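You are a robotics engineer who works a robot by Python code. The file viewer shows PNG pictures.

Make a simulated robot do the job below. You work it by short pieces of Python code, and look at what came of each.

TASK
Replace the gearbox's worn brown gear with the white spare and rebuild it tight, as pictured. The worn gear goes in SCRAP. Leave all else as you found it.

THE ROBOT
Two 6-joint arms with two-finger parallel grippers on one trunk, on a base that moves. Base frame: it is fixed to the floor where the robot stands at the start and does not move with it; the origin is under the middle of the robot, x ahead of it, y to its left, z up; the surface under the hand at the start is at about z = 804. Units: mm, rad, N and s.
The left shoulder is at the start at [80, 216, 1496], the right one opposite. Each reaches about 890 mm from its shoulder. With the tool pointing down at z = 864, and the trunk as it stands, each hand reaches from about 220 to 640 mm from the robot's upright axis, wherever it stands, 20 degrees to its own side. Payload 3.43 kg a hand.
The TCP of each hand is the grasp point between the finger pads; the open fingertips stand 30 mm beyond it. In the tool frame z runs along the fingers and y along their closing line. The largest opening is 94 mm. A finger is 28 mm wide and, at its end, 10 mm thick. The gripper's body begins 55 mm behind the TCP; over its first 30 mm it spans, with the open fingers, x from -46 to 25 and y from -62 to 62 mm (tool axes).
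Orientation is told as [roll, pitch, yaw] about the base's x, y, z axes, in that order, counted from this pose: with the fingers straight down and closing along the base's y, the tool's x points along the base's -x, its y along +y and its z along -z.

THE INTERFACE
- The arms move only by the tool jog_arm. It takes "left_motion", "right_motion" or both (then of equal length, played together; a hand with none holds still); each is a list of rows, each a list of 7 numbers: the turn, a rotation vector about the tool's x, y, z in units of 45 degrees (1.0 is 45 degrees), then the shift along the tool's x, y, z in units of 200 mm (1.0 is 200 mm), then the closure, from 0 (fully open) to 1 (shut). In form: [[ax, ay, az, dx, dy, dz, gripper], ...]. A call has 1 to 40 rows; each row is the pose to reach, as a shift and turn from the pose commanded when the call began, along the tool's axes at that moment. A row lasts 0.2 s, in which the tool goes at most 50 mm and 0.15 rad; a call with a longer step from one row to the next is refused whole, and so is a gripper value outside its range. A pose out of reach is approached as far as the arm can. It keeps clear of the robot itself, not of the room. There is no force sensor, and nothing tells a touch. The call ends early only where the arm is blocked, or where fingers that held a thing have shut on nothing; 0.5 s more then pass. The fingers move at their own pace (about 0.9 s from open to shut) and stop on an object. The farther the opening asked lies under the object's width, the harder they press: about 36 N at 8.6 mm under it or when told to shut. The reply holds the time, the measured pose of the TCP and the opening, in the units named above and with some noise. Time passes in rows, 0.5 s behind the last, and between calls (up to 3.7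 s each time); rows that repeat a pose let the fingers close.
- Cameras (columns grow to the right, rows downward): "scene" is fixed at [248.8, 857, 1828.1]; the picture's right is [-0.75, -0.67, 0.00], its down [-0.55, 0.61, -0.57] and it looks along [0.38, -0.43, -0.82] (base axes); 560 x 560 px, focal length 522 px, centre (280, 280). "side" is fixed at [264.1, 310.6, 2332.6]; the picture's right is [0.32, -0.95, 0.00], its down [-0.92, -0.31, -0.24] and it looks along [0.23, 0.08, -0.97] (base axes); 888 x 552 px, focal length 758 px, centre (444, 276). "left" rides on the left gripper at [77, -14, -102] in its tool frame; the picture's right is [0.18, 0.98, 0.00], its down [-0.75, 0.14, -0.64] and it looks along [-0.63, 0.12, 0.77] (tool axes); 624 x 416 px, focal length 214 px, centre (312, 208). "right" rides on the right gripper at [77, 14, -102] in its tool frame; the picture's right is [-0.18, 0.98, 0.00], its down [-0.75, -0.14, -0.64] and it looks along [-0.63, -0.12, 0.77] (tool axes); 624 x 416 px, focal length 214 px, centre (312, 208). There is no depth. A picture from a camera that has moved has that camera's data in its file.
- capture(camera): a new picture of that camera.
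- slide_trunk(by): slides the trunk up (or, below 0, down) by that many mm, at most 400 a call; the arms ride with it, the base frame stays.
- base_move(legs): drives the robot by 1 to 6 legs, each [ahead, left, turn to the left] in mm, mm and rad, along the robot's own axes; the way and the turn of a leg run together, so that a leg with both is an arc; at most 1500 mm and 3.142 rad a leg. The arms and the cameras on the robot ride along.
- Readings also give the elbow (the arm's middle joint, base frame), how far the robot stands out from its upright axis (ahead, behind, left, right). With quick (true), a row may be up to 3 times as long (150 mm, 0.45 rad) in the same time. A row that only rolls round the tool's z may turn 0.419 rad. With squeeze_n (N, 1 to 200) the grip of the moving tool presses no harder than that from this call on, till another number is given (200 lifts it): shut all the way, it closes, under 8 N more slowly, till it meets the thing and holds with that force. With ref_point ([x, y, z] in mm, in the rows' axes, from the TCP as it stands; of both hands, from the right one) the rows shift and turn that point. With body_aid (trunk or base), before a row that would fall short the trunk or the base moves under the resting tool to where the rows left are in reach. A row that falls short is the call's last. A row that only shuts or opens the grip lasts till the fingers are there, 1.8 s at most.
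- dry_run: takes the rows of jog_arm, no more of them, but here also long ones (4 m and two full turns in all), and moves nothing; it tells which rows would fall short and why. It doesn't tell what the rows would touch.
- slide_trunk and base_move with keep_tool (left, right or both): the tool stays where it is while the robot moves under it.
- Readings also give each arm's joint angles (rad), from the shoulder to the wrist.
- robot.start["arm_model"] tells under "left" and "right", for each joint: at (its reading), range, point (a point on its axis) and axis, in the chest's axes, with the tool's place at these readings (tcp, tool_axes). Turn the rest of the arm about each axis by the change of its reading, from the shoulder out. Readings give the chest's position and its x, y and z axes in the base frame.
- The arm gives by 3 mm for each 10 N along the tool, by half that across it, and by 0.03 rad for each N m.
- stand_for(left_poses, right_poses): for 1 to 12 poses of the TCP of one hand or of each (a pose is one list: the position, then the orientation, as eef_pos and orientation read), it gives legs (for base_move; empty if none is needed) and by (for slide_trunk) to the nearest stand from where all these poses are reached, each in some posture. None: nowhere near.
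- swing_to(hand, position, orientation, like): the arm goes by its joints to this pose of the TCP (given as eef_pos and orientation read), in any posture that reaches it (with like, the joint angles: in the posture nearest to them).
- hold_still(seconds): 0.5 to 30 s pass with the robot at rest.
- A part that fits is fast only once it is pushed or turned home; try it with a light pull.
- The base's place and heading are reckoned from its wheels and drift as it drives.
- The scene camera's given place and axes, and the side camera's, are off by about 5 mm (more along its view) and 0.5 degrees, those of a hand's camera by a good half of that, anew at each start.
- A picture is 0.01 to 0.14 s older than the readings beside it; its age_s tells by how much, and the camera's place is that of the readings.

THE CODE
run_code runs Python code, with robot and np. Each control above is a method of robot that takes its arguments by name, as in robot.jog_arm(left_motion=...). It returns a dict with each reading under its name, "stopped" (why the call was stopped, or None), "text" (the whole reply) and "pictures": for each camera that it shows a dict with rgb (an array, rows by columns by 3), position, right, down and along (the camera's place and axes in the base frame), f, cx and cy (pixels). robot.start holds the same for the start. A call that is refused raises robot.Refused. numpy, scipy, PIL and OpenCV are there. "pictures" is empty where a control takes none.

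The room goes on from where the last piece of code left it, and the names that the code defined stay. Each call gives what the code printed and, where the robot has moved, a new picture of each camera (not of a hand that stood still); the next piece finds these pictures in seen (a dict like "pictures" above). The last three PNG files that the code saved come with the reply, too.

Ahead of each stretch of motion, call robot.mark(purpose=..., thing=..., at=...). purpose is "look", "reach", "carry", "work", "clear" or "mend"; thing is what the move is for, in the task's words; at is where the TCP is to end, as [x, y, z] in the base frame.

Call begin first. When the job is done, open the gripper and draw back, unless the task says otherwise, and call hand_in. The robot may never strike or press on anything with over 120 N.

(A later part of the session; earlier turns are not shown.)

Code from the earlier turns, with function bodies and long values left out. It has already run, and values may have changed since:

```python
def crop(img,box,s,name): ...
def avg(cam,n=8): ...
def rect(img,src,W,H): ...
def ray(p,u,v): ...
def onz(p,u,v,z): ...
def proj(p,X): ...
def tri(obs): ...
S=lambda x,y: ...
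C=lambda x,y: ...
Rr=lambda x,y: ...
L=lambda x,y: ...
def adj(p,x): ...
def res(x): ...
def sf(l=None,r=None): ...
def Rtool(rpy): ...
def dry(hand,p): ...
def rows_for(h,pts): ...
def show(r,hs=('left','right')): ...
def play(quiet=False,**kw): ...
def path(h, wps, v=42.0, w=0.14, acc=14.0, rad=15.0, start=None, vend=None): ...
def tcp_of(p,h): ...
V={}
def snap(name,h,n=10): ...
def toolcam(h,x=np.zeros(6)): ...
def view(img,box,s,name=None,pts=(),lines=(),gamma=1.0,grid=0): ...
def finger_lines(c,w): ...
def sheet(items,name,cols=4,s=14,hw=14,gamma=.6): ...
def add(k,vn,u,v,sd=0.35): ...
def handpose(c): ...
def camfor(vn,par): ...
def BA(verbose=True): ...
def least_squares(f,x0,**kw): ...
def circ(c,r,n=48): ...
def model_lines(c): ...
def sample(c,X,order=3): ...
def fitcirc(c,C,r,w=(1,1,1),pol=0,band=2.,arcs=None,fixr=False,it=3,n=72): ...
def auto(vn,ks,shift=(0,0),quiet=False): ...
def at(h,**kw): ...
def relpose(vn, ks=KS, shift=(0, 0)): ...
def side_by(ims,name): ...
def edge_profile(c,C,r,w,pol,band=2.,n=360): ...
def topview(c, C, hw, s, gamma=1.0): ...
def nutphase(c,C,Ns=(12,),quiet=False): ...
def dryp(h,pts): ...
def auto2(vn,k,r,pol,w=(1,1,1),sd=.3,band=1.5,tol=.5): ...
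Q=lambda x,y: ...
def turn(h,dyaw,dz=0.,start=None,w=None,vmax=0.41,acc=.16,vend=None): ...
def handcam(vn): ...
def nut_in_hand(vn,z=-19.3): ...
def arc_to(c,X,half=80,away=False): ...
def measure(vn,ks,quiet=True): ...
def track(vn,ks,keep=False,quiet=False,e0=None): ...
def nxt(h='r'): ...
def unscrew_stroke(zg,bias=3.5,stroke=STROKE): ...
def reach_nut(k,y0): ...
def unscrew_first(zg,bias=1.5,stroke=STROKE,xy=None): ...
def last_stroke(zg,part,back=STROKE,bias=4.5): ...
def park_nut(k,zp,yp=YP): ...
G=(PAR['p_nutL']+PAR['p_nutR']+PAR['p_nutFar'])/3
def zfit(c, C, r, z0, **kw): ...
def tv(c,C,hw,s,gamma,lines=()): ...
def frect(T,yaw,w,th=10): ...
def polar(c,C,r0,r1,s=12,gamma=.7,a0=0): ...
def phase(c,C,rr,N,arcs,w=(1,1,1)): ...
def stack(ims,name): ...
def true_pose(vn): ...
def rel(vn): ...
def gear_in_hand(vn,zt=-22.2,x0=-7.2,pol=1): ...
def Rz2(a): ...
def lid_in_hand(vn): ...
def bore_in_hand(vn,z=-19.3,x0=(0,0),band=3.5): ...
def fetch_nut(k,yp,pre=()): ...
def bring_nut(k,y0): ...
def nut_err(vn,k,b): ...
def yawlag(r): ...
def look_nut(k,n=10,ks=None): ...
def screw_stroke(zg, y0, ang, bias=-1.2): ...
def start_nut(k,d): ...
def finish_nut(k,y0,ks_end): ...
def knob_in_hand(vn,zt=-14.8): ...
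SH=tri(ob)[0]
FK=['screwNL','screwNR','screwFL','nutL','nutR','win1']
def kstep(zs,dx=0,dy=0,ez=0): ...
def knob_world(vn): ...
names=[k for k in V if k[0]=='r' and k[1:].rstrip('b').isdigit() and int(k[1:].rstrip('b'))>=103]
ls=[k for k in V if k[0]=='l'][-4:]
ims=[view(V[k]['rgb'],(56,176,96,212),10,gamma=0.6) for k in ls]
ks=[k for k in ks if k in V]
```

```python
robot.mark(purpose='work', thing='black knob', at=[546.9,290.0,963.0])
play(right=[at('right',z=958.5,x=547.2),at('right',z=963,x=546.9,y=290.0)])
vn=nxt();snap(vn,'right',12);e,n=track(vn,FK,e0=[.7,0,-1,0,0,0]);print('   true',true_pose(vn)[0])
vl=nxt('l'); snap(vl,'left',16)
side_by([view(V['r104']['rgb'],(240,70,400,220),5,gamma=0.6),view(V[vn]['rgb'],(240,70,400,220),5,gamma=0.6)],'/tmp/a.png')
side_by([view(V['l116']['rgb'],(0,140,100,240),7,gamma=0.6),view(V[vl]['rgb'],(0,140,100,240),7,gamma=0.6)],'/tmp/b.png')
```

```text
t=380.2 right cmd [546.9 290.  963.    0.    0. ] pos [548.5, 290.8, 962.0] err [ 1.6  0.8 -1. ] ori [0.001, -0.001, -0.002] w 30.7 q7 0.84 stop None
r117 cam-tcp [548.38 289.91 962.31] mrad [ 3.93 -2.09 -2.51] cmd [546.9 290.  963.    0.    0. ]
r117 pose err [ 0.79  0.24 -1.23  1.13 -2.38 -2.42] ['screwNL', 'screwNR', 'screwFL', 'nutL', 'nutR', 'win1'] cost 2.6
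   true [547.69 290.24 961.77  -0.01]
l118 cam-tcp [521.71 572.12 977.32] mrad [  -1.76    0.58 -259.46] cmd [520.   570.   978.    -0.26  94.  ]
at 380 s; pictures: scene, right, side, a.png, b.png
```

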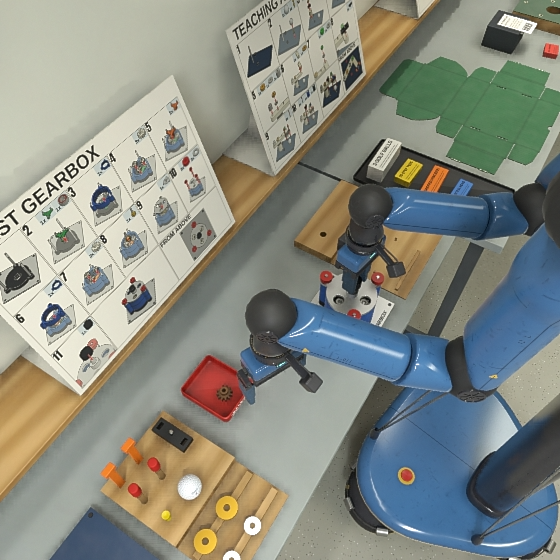

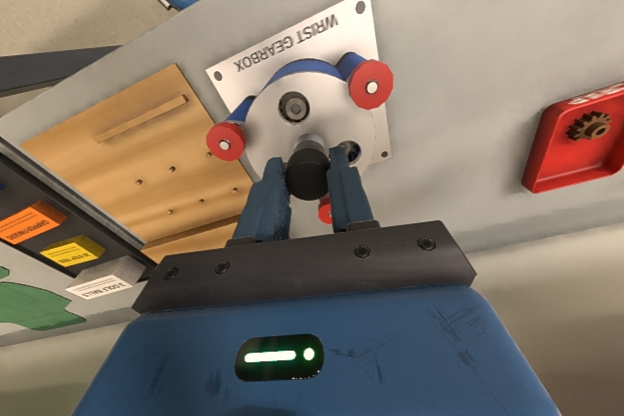

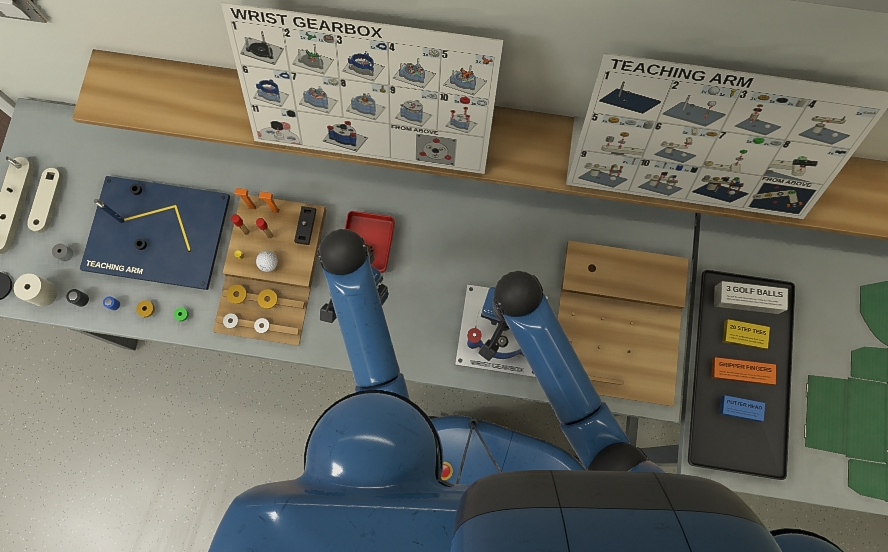

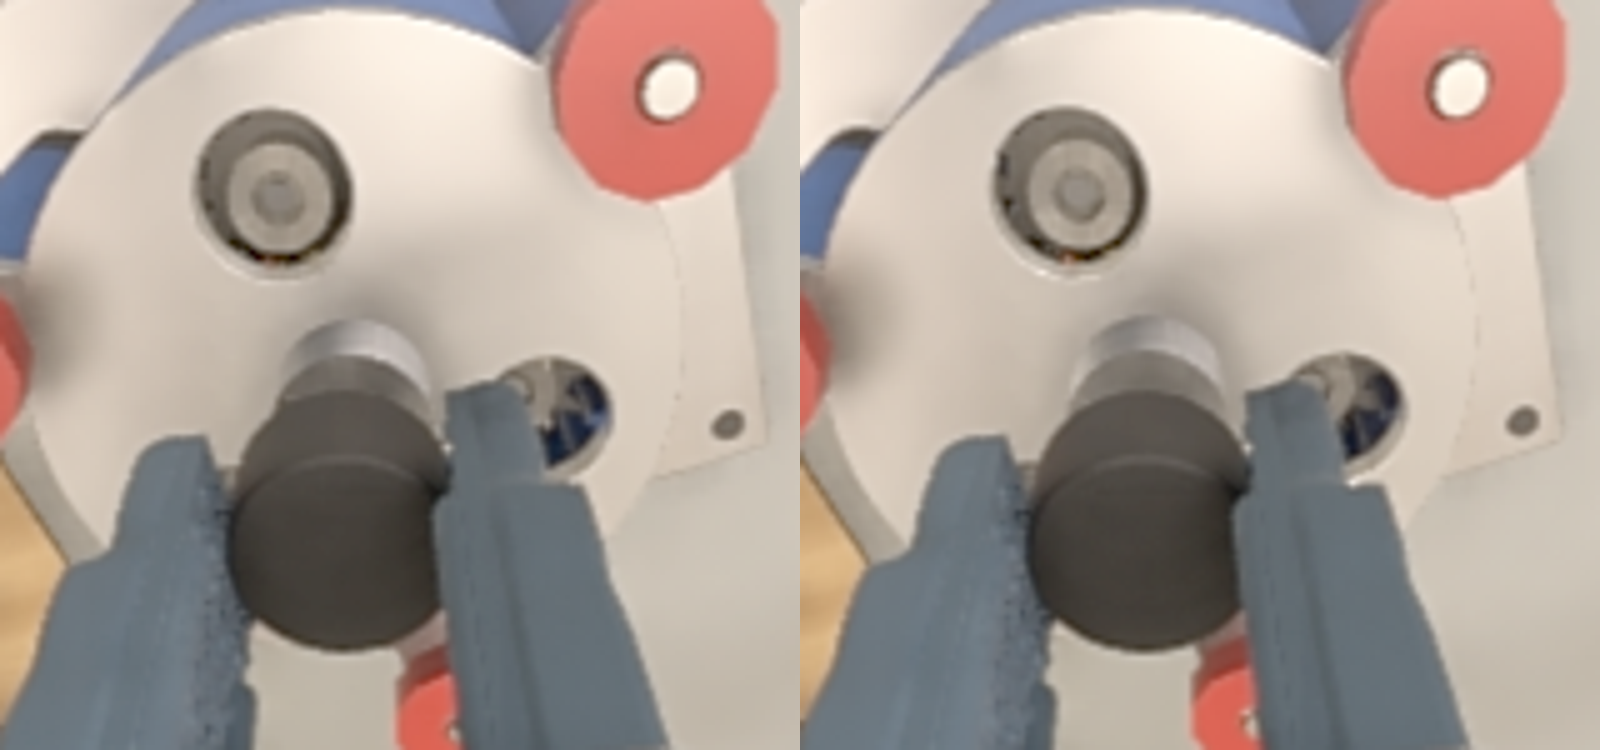

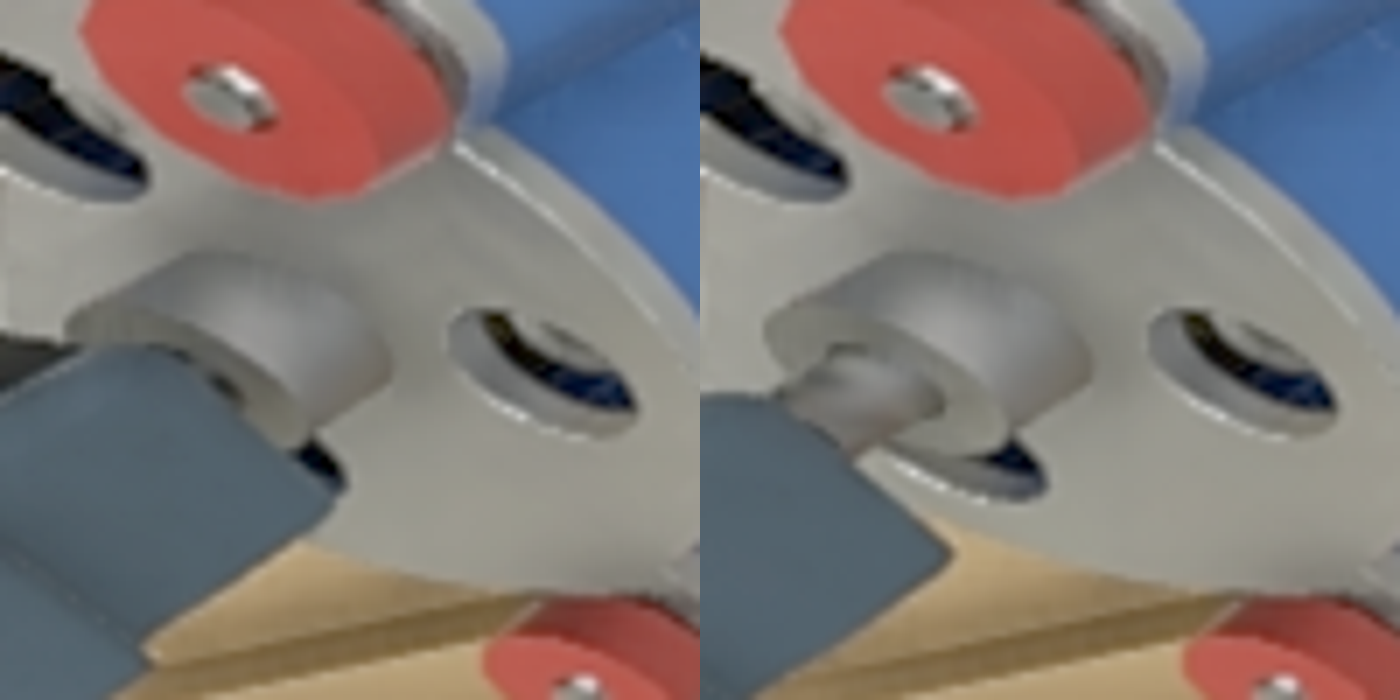

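```python
cand=[]
for k in V:
    if k[0]=='r' and 'cam' in V[k]:
        c=V[k]['cam']; P=np.array([SH[0],SH[1],918.])-np.array(c['position'])
        z=P@np.array(c['along']); u=c['cx']+c['f']*(P@np.array(c['right']))/z; v=c['cy']+c['f']*(P@np.array(c['down']))/z
        cand.append((k,np.round(V[k]['cmd'],1).tolist(),round(float(z)),round(float(u)),round(float(v))))
for c in cand: print(c)
side_by([view(V[k]['rgb'],(0,165,70,225),10,gamma=0.7) for k in ['l83','l118']],'/tmp/b.png')
```

```text
('r3', [548.6, 289.6, 943.0, 0.0, 0.0], 148, 309, 173)
('r4', [548.6, 289.6, 952.0, 0.0, 0.0], 155, 309, 167)
('r8', [526.3, 229.8, 929.0, -2.2, 0.0], 100, 247, 82)
('r10', [526.3, 229.8, 931.8, 3.6, 0.0], 114, 208, 128)
('r11', [526.3, 229.8, 933.8, 3.6, 0.0], 116, 210, 127)
('r12', [526.3, 229.8, 934.9, 3.6, 0.0], 117, 212, 128)
('r13', [526.3, 229.8, 937.9, 3.6, 0.0], 117, 212, 128)
('r14', [526.3, 229.8, 938.0, 3.6, 0.0], 119, 212, 126)
('r15', [526.3, 229.8, 939.4, 3.6, 0.0], 121, 215, 123)
('r16', [526.3, 229.8, 970.0, 3.6, 0.0], 146, 230, 107)
('r18', [611.5, 300.0, 929.0, -2.2, 40.0], 171, 263, 239)
('r19', [611.5, 300.0, 931.2, 3.6, 0.0], 178, 303, 249)
('r20', [611.5, 300.0, 937.3, 3.6, 0.0], 181, 303, 244)
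('r21', [611.5, 300.0, 939.0, 0.7, 0.0], 106, 350, 72)
('r23', [508.0, 338.8, 929.0, -1.7, 40.0], 159, 379, 225)
('r24', [508.0, 338.8, 931.4, 3.6, 0.0], 119, 411, 144)
('r25', [508.0, 338.8, 939.4, 3.6, 0.0], 128, 405, 138)
('r27', [548.6, 289.5, 926.0, 0.2, 42.0], 134, 310, 189)
('r28', [548.4, 290.1, 926.0, 0.2, 0.0], 134, 308, 189)
('r29', [548.4, 290.1, 934.0, 0.2, 0.0], 140, 307, 182)
('r30', [548.2, 289.7, 980.0, 0.2, 0.0], 175, 308, 151)
('r53', [548.4, 289.6, 974.0, 0.2, 0.0], 170, 310, 152)
('r54', [546.8, 290.2, 962.0, 0.2, 0.0], 163, 309, 161)
('r55', [547.0, 290.4, 951.0, 0.2, 0.0], 154, 308, 169)
('r56', [547.1, 290.1, 945.0, 0.2, 0.0], 149, 309, 173)
('r57', [547.2, 290.1, 938.0, 0.2, 0.0], 144, 309, 179)
('r59', [547.2, 290.3, 922.0, 0.2, 0.0], 134, 308, 189)
('r64', [507.0, 339.2, 950.5, 3.9, 0.0], 146, 401, 157)
('r66', [506.9, 339.1, 941.0, 3.9, 0.0], 139, 405, 162)
('r67', [506.9, 339.1, 932.5, 3.9, 0.0], 134, 409, 167)
('r68', [507.2, 339.3, 931.1, -1.9, 0.0], 155, 390, 209)
('r69', [507.2, 339.3, 930.4, -1.9, 0.0], 155, 391, 210)
('r70', [507.2, 339.3, 929.0, -1.9, 0.0], 153, 391, 211)
('r71', [507.2, 339.3, 928.2, -1.9, 0.0], 152, 392, 213)
('r72', [507.2, 339.3, 928.2, 1.3, 0.0], 121, 203, 151)
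('r73', [507.2, 339.3, 928.1, 0.9, 0.0], 134, 207, 180)
('r74', [507.2, 339.3, 928.1, 0.6, 0.0], 145, 217, 204)
('r75', [507.2, 339.3, 928.0, 0.3, 0.0], 157, 235, 224)
('r76', [507.2, 339.3, 927.9, 0.0, 0.0], 167, 256, 237)
('r77', [507.2, 339.3, 927.9, -0.2, 0.0], 171, 271, 244)
('r78', [507.2, 339.3, 927.9, -0.2, 38.0], 171, 271, 244)
('r82', [610.6, 300.3, 950.5, 3.7, 0.0], 193, 294, 229)
('r84', [610.6, 301.3, 941.0, 3.7, 0.0], 186, 295, 238)
('r85', [610.6, 301.3, 932.0, 3.7, 0.0], 181, 294, 243)
('r86', [610.6, 301.3, 930.9, -2.1, 0.0], 170, 255, 232)
('r87', [610.6, 301.3, 928.1, -2.1, 0.0], 167, 254, 236)
('r88', [610.6, 301.3, 927.9, 0.9, 0.0], 100, 379, 88)
('r89', [610.6, 301.3, 927.9, 0.7, 0.0], 97, 354, 74)
('r93', [525.2, 230.6, 950.5, 3.7, 0.0], 124, 228, 101)
('r94', [526.4, 230.3, 941.0, 3.7, 0.0], 118, 223, 108)
('r95', [526.4, 230.3, 932.0, 3.7, 0.0], 113, 219, 111)
('r96', [526.4, 230.3, 930.9, -2.0, 0.0], 101, 267, 72)
('r97', [526.4, 230.3, 928.1, -2.0, 0.0], 98, 266, 76)
('r98', [526.4, 230.3, 927.9, 0.9, 0.0], 172, 345, 244)
('r99', [526.4, 230.3, 927.9, 0.7, 0.0], 167, 362, 237)
('r100', [526.4, 230.3, 927.9, 0.5, 0.0], 161, 375, 229)
('r104', [547.2, 290.2, 959.5, 0.0, 0.0], 161, 309, 163)
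('r105', [547.4, 290.3, 950.5, 0.0, 0.0], 153, 309, 170)
('r106', [547.4, 290.3, 940.5, 0.0, 0.0], 149, 308, 173)
('r108', [547.4, 290.3, 935.5, 0.0, 0.0], 148, 308, 174)
('r109', [547.4, 290.3, 932.3, 0.0, 0.0], 148, 308, 174)
('r110', [547.4, 290.3, 946.0, 0.0, 0.0], 150, 308, 174)
('r111', [547.4, 290.3, 947.8, 0.0, 0.0], 151, 307, 172)
('r113', [547.4, 290.3, 949.8, 0.0, 0.0], 152, 307, 170)
('r113b', [547.4, 290.3, 949.8, 0.0, 0.0], 152, 307, 170)
('r115', [547.4, 290.3, 953.0, 0.0, 0.0], 155, 308, 169)
('r117', [546.9, 290.0, 963.0, 0.0, 0.0], 163, 309, 162)
at 380 s; pictures: b.png
```

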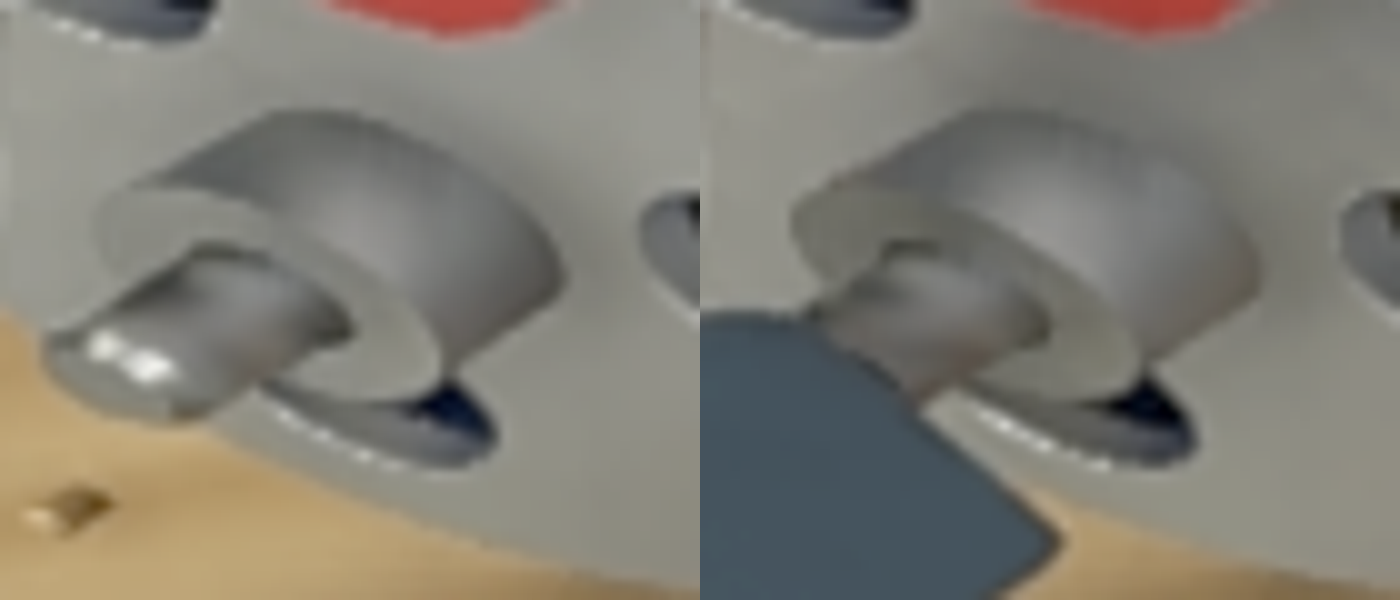

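```python
def zv(k,P,hw=22,s=9,g=0.8):
    u,v=proj(V[k]['cam'],np.array(P,float)); u=int(round(u)); v=int(round(v))
    return view(V[k]['rgb'],(u-hw,v-hw,u+hw,v+hw),s,gamma=g)
side_by([zv(k,[SH[0],SH[1],919]) for k in ['r27','r59','r89','r97']],'/tmp/a.png')
side_by([zv(k,[SH[0],SH[1],919]) for k in ['r8','r21','r95','r72']],'/tmp/b.png')
print(true_pose('r4'),true_pose('r3'))
for k in ['r104','r105','r106','r108','r109','r110','r111','r113','r115','r117']: print(k,V[k]['cmd'][:3],true_pose(k))
```

```text
(array([549.09, 289.9 , 952.44,  -0.  ]), array([-0.,  0.])) (array([548.6 , 289.64, 943.97,  -0.  ]), array([-0.,  0.]))
r104 [547.24 290.17 959.5 ] (array([547.81, 289.57, 959.58,  -0.01]), array([-0., -0.]))
r105 [547.39 290.27 950.5 ] (array([547.87, 289.45, 949.82,  -0.01]), array([-0., -0.]))
r106 [547.39 290.27 940.5 ] (array([548.27, 289.99, 944.51,  -0.01]), array([-0., -0.]))
r108 [547.39 290.27 935.5 ] (array([548.34, 290.27, 943.57,  -0.01]), array([-0., -0.]))
r109 [547.39 290.27 932.3 ] (array([548.4 , 290.63, 943.48,  -0.01]), array([-0., -0.]))
r110 [547.39 290.27 946.  ] (array([547.7 , 290.67, 945.21,  -0.01]), array([-0., -0.]))
r111 [547.39 290.27 947.8 ] (array([548.31, 290.99, 946.87,  -0.01]), array([-0., -0.]))
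r113 [547.39 290.27 949.8 ] (array([548.66, 291.18, 948.82,  -0.01]), array([-0., -0.]))
r115 [547.39 290.27 953.  ] (array([548.06, 290.6 , 951.66,  -0.01]), array([-0., -0.]))
r117 [546.9 290.  963. ] (array([547.69, 290.24, 961.77,  -0.01]), array([-0., -0.]))
at 380 s; pictures: a.png, b.png
```

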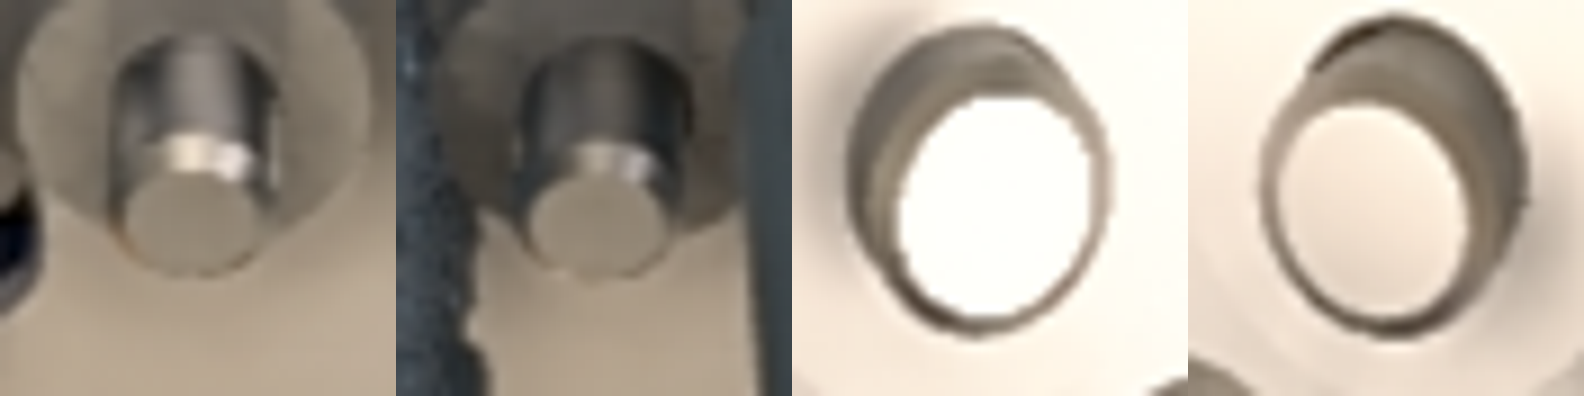

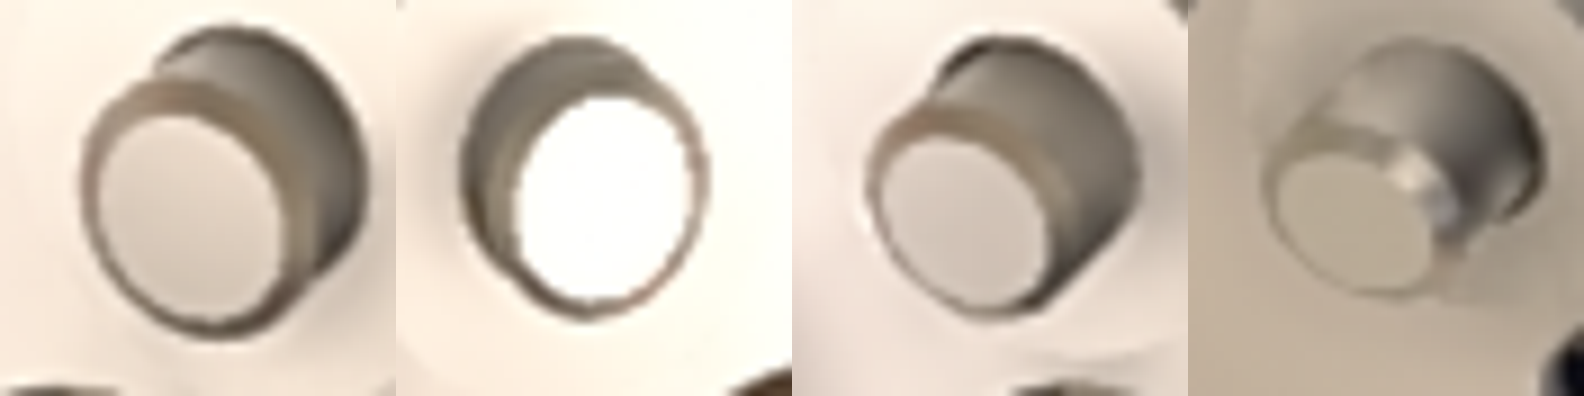

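```python
ks=[k for k in V if k[0]=='r' and k[1:].isdigit() and 30<=int(k[1:])<=53]+[k for k in V if k[0]=='l']
for k in ks: print(k,V[k].get('cmd'), 'cam' in V[k])
print({k:v for k,v in G.items()} if isinstance(G,dict) else G)
side_by([view(V[k]['rgb'],(272,86,316,130),12,gamma=0.5) for k in ['r104','r117']],'/tmp/a.png')
```

```text
r30 [548.2  289.7  980.     0.17   0.  ] True
r31 [ 590.   -165.    982.      0.17    0.  ] False
r41 [ 590.   -165.    982.      0.17    0.  ] False
r53 [548.36 289.59 974.     0.17   0.  ] True
l1 [ 533.5  631.8 1030.5    0.    94. ] False
left0 [ 370.8  462.2 1029.5    0.    94. ] False
l32 [556.34 310.07 968.    -1.93  30.  ] True
l33 [555.49 310.11 923.    -1.93  20.  ] True
l34 [556.23 309.61 907.3   -1.93  20.  ] True
l35 [556.23 309.61 905.8   -1.93   0.  ] True
l36 [556.23 309.61 915.8   -1.93   0.  ] True
l37 [556.23 309.61 941.8   -1.93   0.  ] True
l38 [620.   604.   847.5   -1.93  26.  ] False
l39 [572.   310.   975.    -1.93  26.  ] True
l40 [613.19  61.78 847.8   -1.87  26.  ] True
l42 [667.3   58.17 865.    -2.69  26.  ] True
l43 [667.89  56.23 847.6   -2.69  26.  ] True
l44 [668.61  57.03 847.6   -2.69   0.  ] False
l45 [556.23 309.61 941.8   -1.93   0.  ] True
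l46 [555.15 309.39 933.    -1.93   0.  ] True
l47 [555.47 309.54 920.5   -1.93   0.  ] True
l48 [555.47 309.54 913.    -1.93   0.  ] True
l49 [555.47 309.54 904.    -1.93   0.  ] True
l50 [555.47 309.54 902.    -1.93   0.  ] True
l51 [555.33 309.16 968.    -1.93  19.5 ] True
l52 [520.   570.   978.    -0.26  94.  ] True
l58 [520.   570.   978.    -0.26  94.  ] False
l60 [520.   570.   978.    -0.26  94.  ] False
l65 [520.   570.   978.    -0.26  94.  ] False
l83 [520.   570.   978.    -0.26  94.  ] False
l107 [520.   570.   978.    -0.26  94.  ] False
l112 [520.   570.   978.    -0.26  94.  ] False
l114 [520.   570.   978.    -0.26  94.  ] False
l116 [520.   570.   978.    -0.26  94.  ] False
l118 [520.   570.   978.    -0.26  94.  ] False
[548.57 289.62 912.29]
at 380 s; pictures: a.png
```

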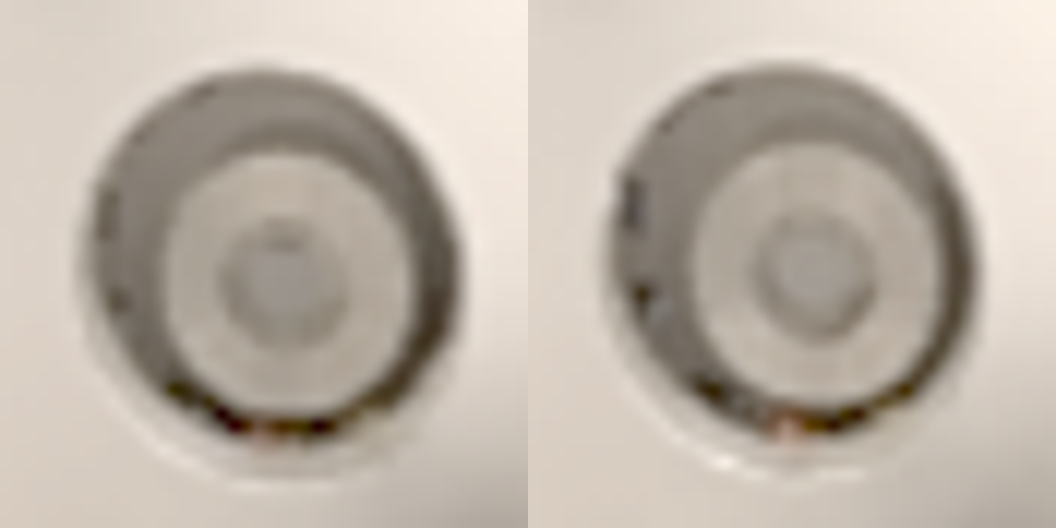

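```python
side_by([zv(k,[SH[0],SH[1],890],hw=70,s=5.5,g=0.8) for k in ['l32','l51']],'/tmp/a.png')
side_by([view(V[k]['rgb'],(0,130,110,240),7,gamma=0.7) for k in ['l52','l118']],'/tmp/b.png')
snap('scene6','scene',16)
side_by([view(V[k]['rgb'],(315,255,395,335),9,gamma=0.7) for k in ['scene5','scene6']],'/tmp/c.png')
```

```text
at 380 s; pictures: a.png, b.png, c.png
```

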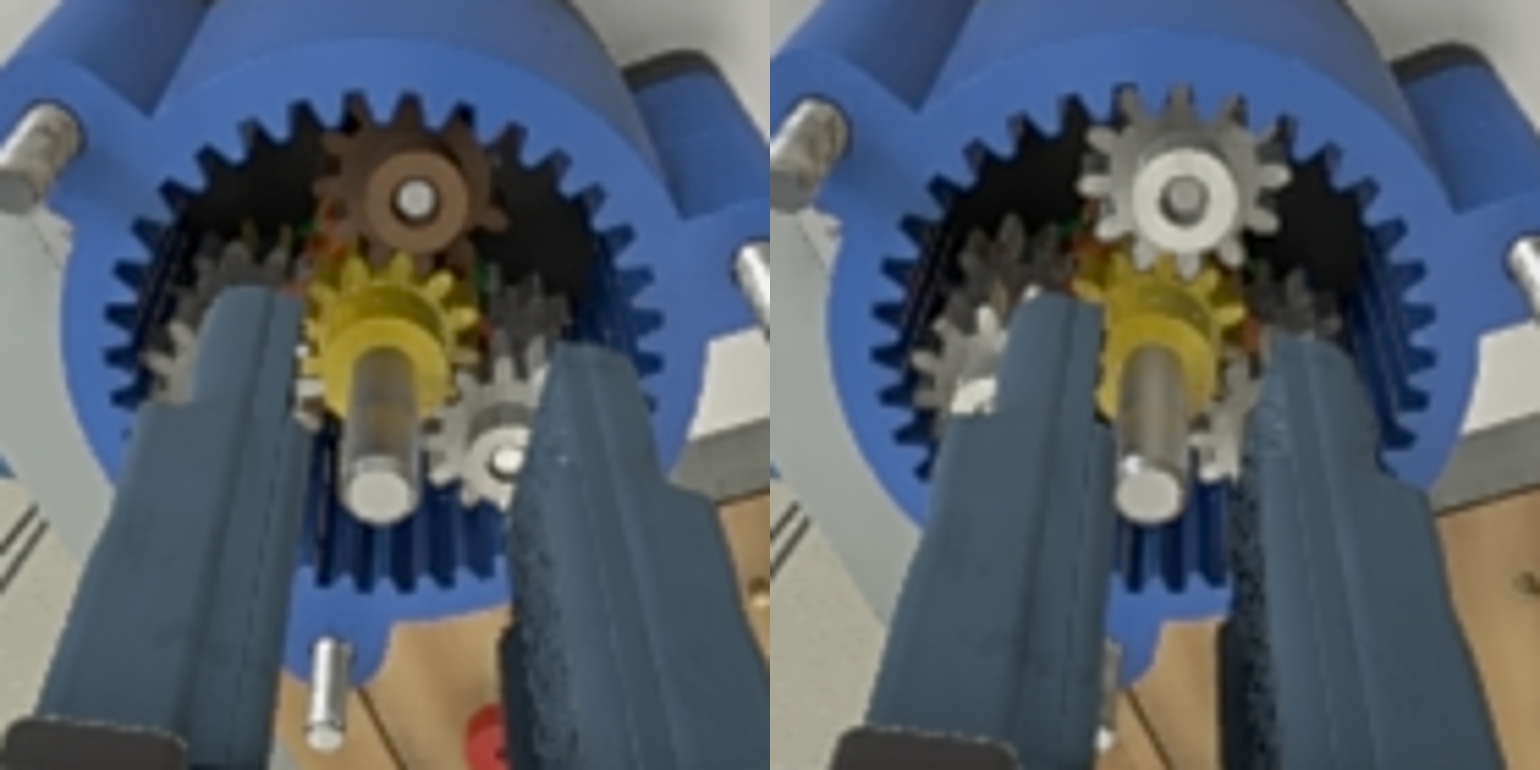

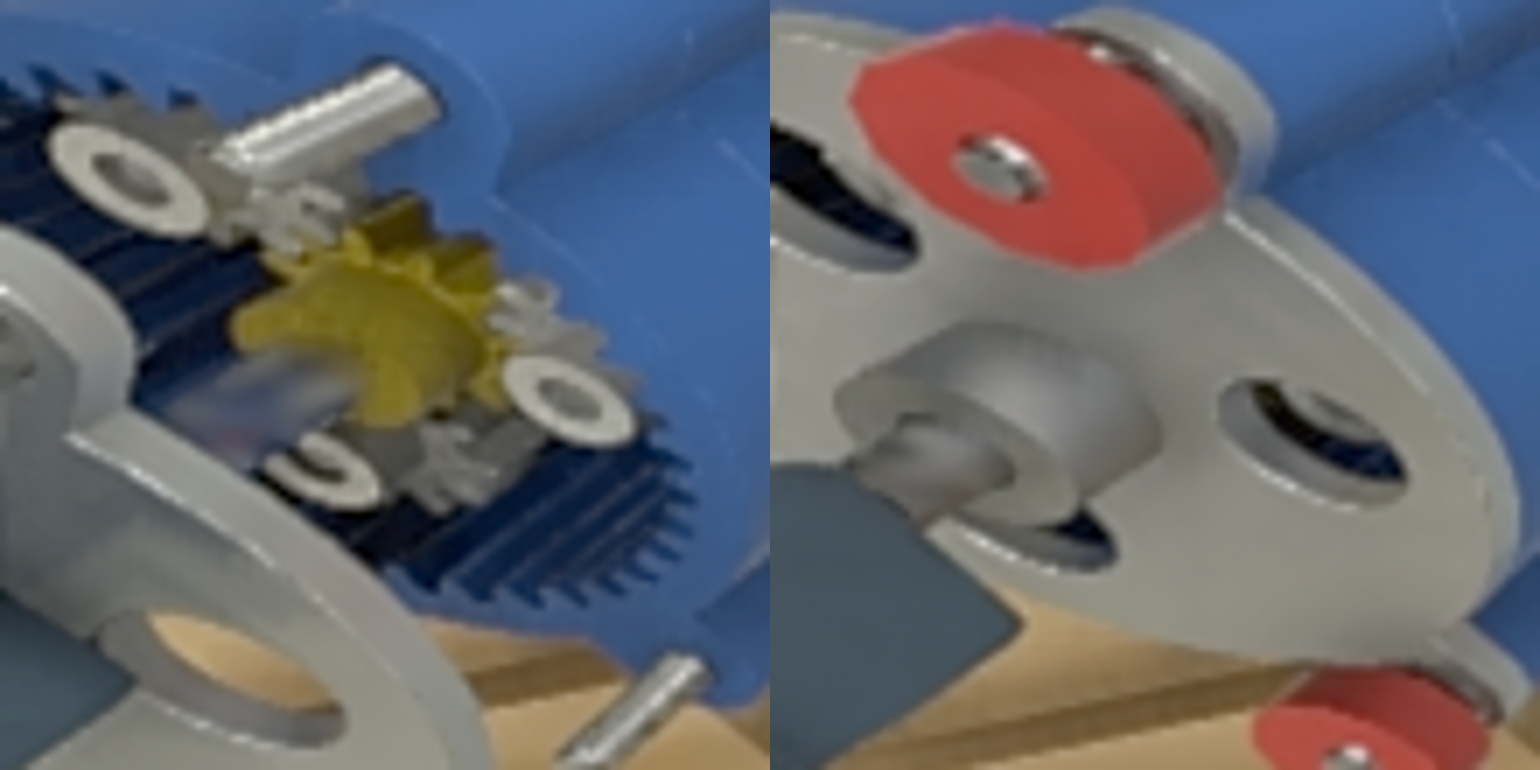

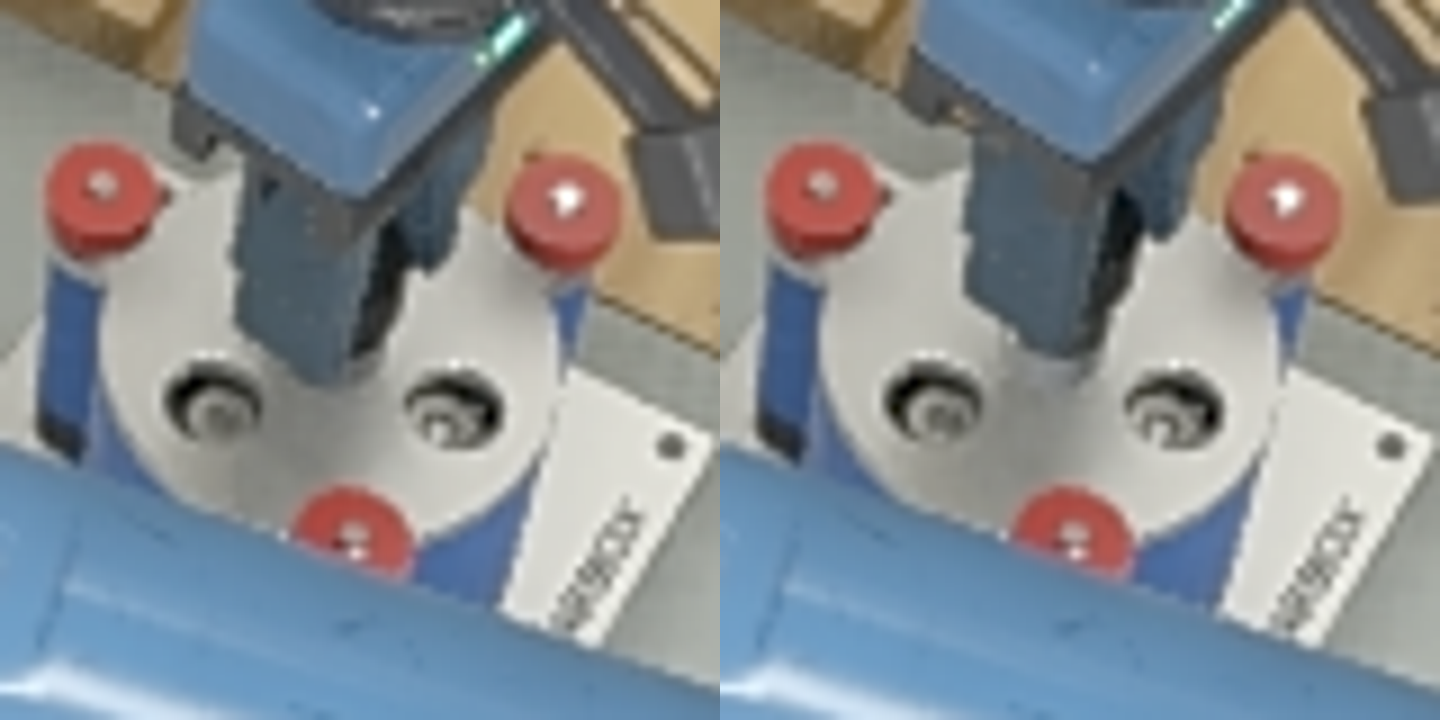

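```python
robot.mark(purpose='work', thing='black knob', at=[547.5,289.6,943.5])
play(right=[at('right',x=547.0,y=290.3,z=z) for z in [959,954.5,950,946,943,941.5]])
vn=nxt();snap(vn,'right',12);e,n=track(vn,FK,e0=[.7,-.5,2.5,0,0,0]);print('   true',true_pose(vn)[0]); print(knob_world(vn))
vl=nxt('l'); snap(vl,'left',16)
side_by([view(V['r3']['rgb'],(240,70,400,220),5,gamma=0.6),view(V[vn]['rgb'],(240,70,400,220),5,gamma=0.6)],'/tmp/a.png')
side_by([view(V['l107']['rgb'],(0,140,100,240),7,gamma=0.6),view(V[vl]['rgb'],(0,140,100,240),7,gamma=0.6)],'/tmp/b.png')
```

```text
t=381.6 right cmd [547.  290.3 941.5   0.    0. ] pos [547.4, 291.6, 944.3] err [0.4 1.3 2.8] ori [0.004, -0.006, -0.004] w 30.7 q7 0.84 stop None
r119 cam-tcp [547.65 290.48 943.41] mrad [ 3.9  -4.87 -4.15] cmd [547.  290.3 941.5   0.    0. ]
r119 pose err [ 0.27 -0.41  2.89  1.41 -4.13 -2.49] ['screwNL', 'screwNR', 'screwFL', 'nutL', 'nutR', 'win1'] cost 5.1
   true [547.27 289.89 944.39  -0.01]
(np.float64(927.7249504372024), np.float64(910.6486251469425))
l120 cam-tcp [521.36 571.7  978.73] mrad [  -0.44   -1.74 -261.77] cmd [520.   570.   978.    -0.26  94.  ]
at 382 s; pictures: scene, right, side, a.png, b.png
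```

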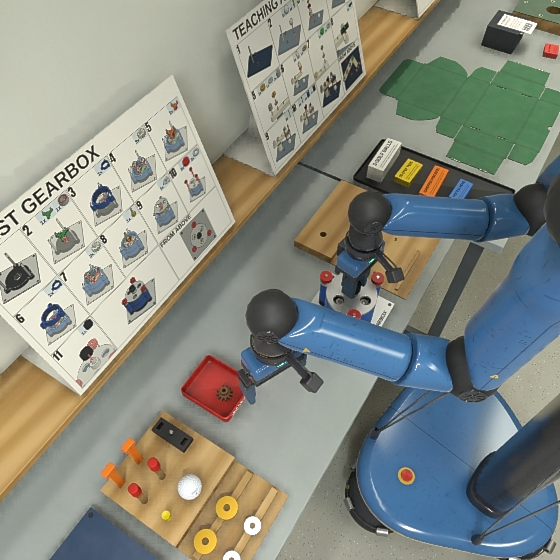

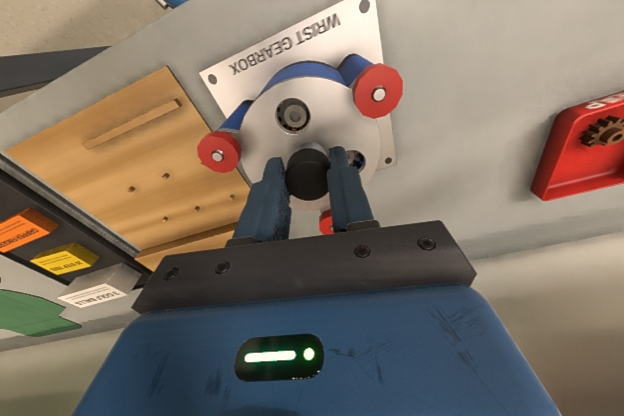

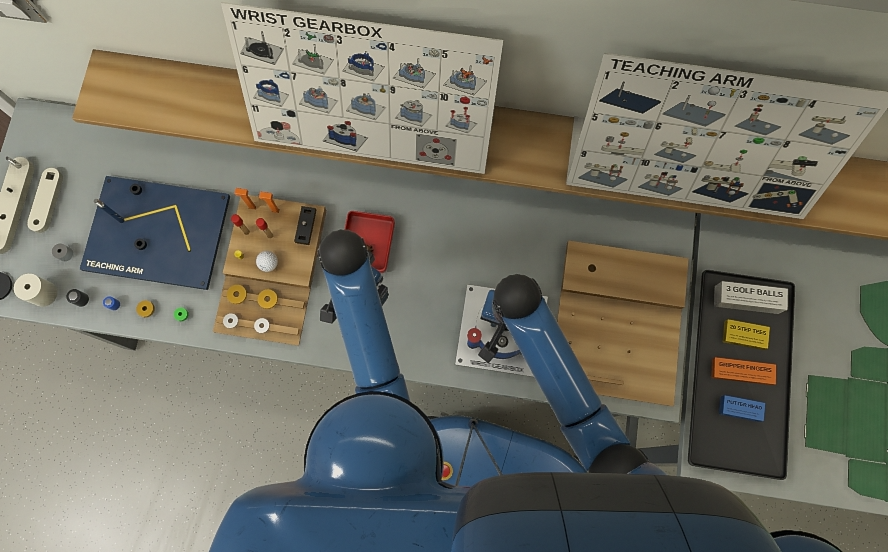

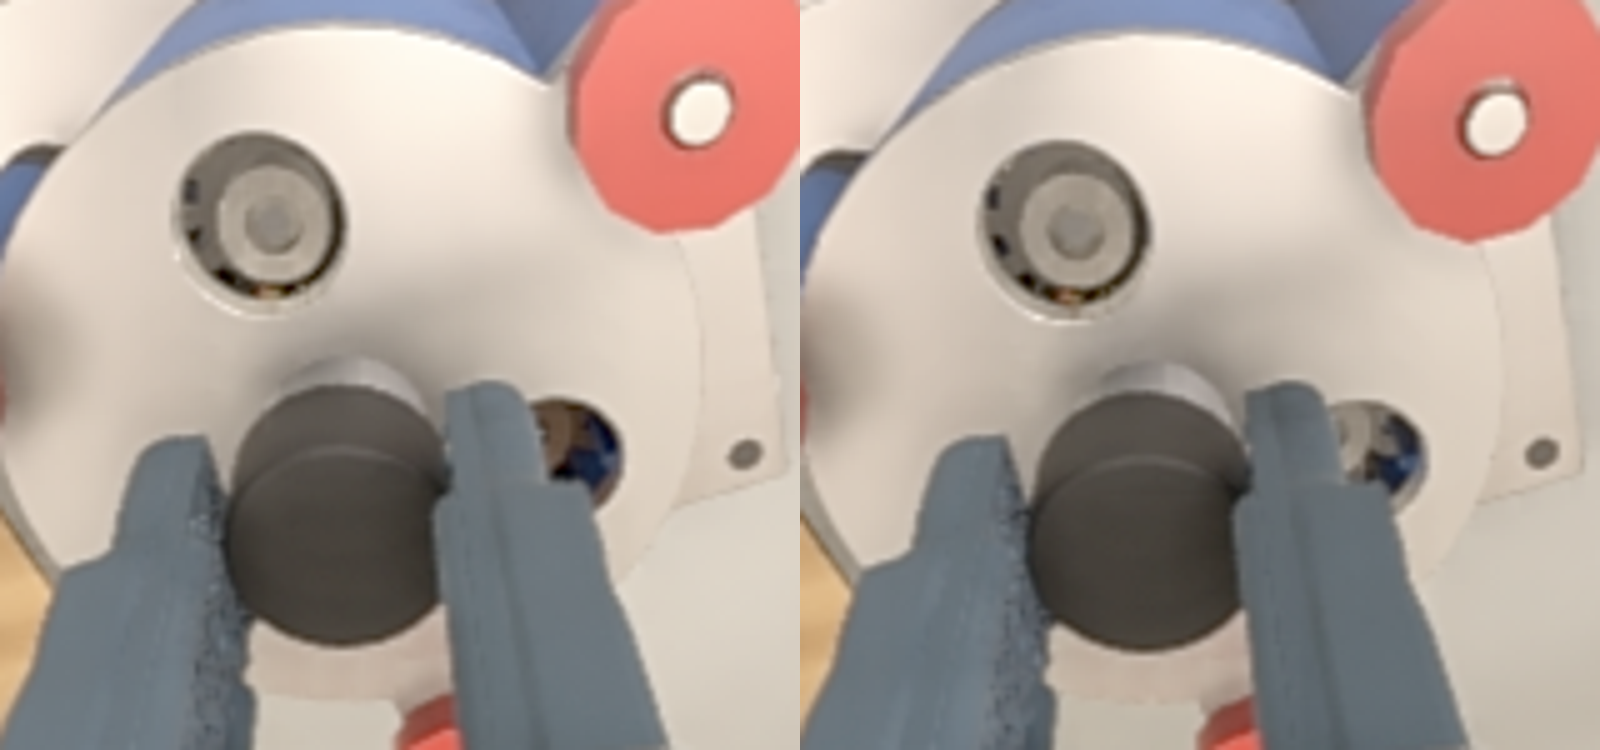

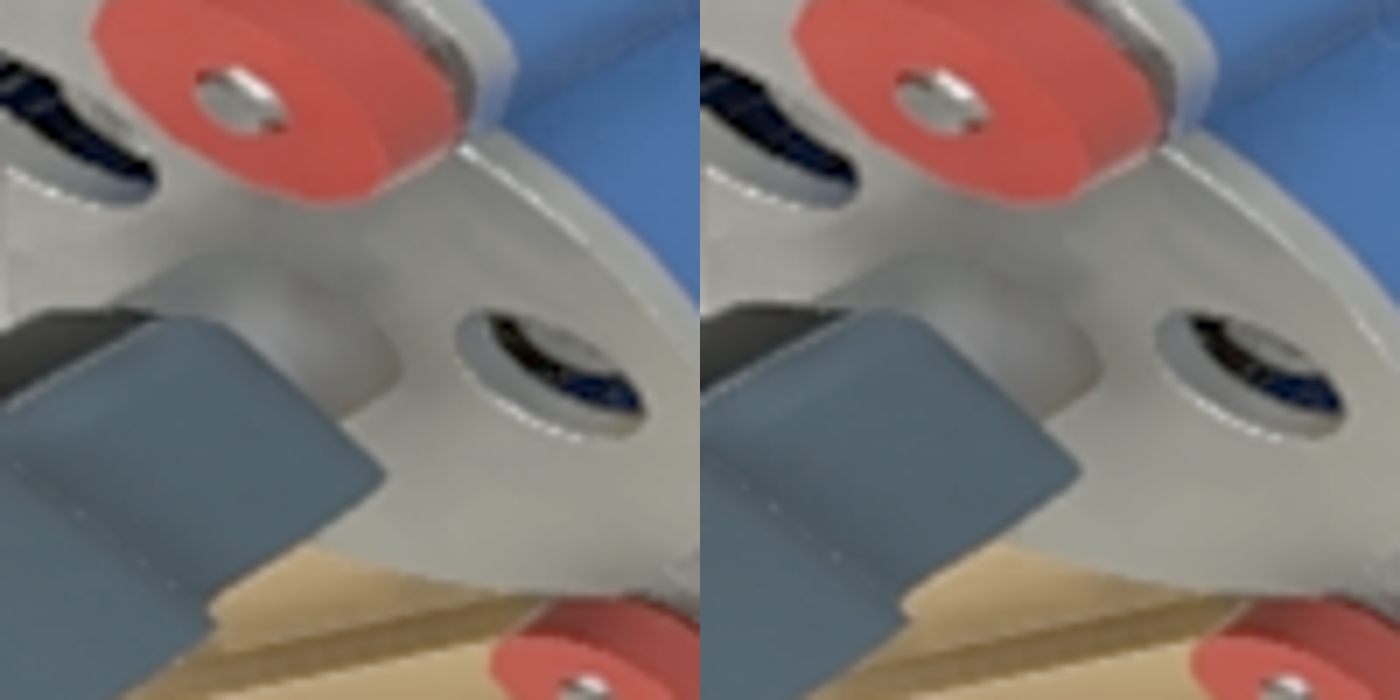

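```python
robot.mark(purpose='work', thing='black knob', at=[547.4,289.7,943.5])
play(right=[at('right',z=z,y=y) for z,y in [(937.5,290.2),(933.5,290.0),(930.5,289.9)]])
vn=nxt();snap(vn,'right',12);e,n=track(vn,FK,e0=[.7,0,13,0,0,0]);print('   true',true_pose(vn)[0]); print(knob_world(vn))
def kedges(k):
    g=V[k]['rgb'].astype(float).mean(2)
    p=g[135:210,305:312].mean(1); d=np.gradient(p)
    def pk(a,b,s):
        i=a-135+np.argmax(s*d[a-135:b-135]); y0,y1,y2=s*d[i-1:i+2]; return 135+i+0.5*(y0-y2)/(y0-2*y1+y2)
    i=155-135+np.argmax(p[155-135:168-135]); y0,y1,y2=p[i-1:i+2]; hi=135+i+0.5*(y0-y2)/(y0-2*y1+y2)
    print(k,'bottom near %.2f'%pk(140,152,-1),'chamfer %.2f'%hi,'top far %.2f'%pk(194,206,1))
kedges('r119');kedges(vn)
vl=nxt('l'); snap(vl,'left',16)
side_by([view(V['r119']['rgb'],(240,70,400,220),5,gamma=0.6),view(V[vn]['rgb'],(240,70,400,220),5,gamma=0.6)],'/tmp/a.png')
side_by([view(V['l120']['rgb'],(0,140,100,240),7,gamma=0.6),view(V[vl]['rgb'],(0,140,100,240),7,gamma=0.6)],'/tmp/b.png')
```

```text
t=382.5 right cmd [547.  289.9 930.5   0.    0. ] pos [549.0, 289.6, 942.5] err [ 2.  -0.3 12. ] ori [0.007, -0.011, -0.006] w 30.8 q7 0.84 stop None
r121 cam-tcp [547.01 289.42 943.33] mrad [  5.17 -10.39  -3.89] cmd [547.  289.9 930.5   0.    0. ]
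r121 pose err [ 0.84  0.39 12.32  3.6  -8.32 -3.99] ['screwNR', 'screwFL', 'nutL', 'nutR', 'win1'] cost 21.5
   true [547.84 290.29 942.82  -0.01]
(np.float64(927.1464469216244), np.float64(910.7543400389209))
r119 bottom near 147.91 chamfer 161.28 top far 200.09
r121 bottom near 148.24 chamfer 162.05 top far 200.29
l122 cam-tcp [519.85 571.83 977.61] mrad [   2.24   -1.11 -263.88] cmd [520.   570.   978.    -0.26  94.  ]
at 382 s; pictures: scene, side, a.png, b.png
```

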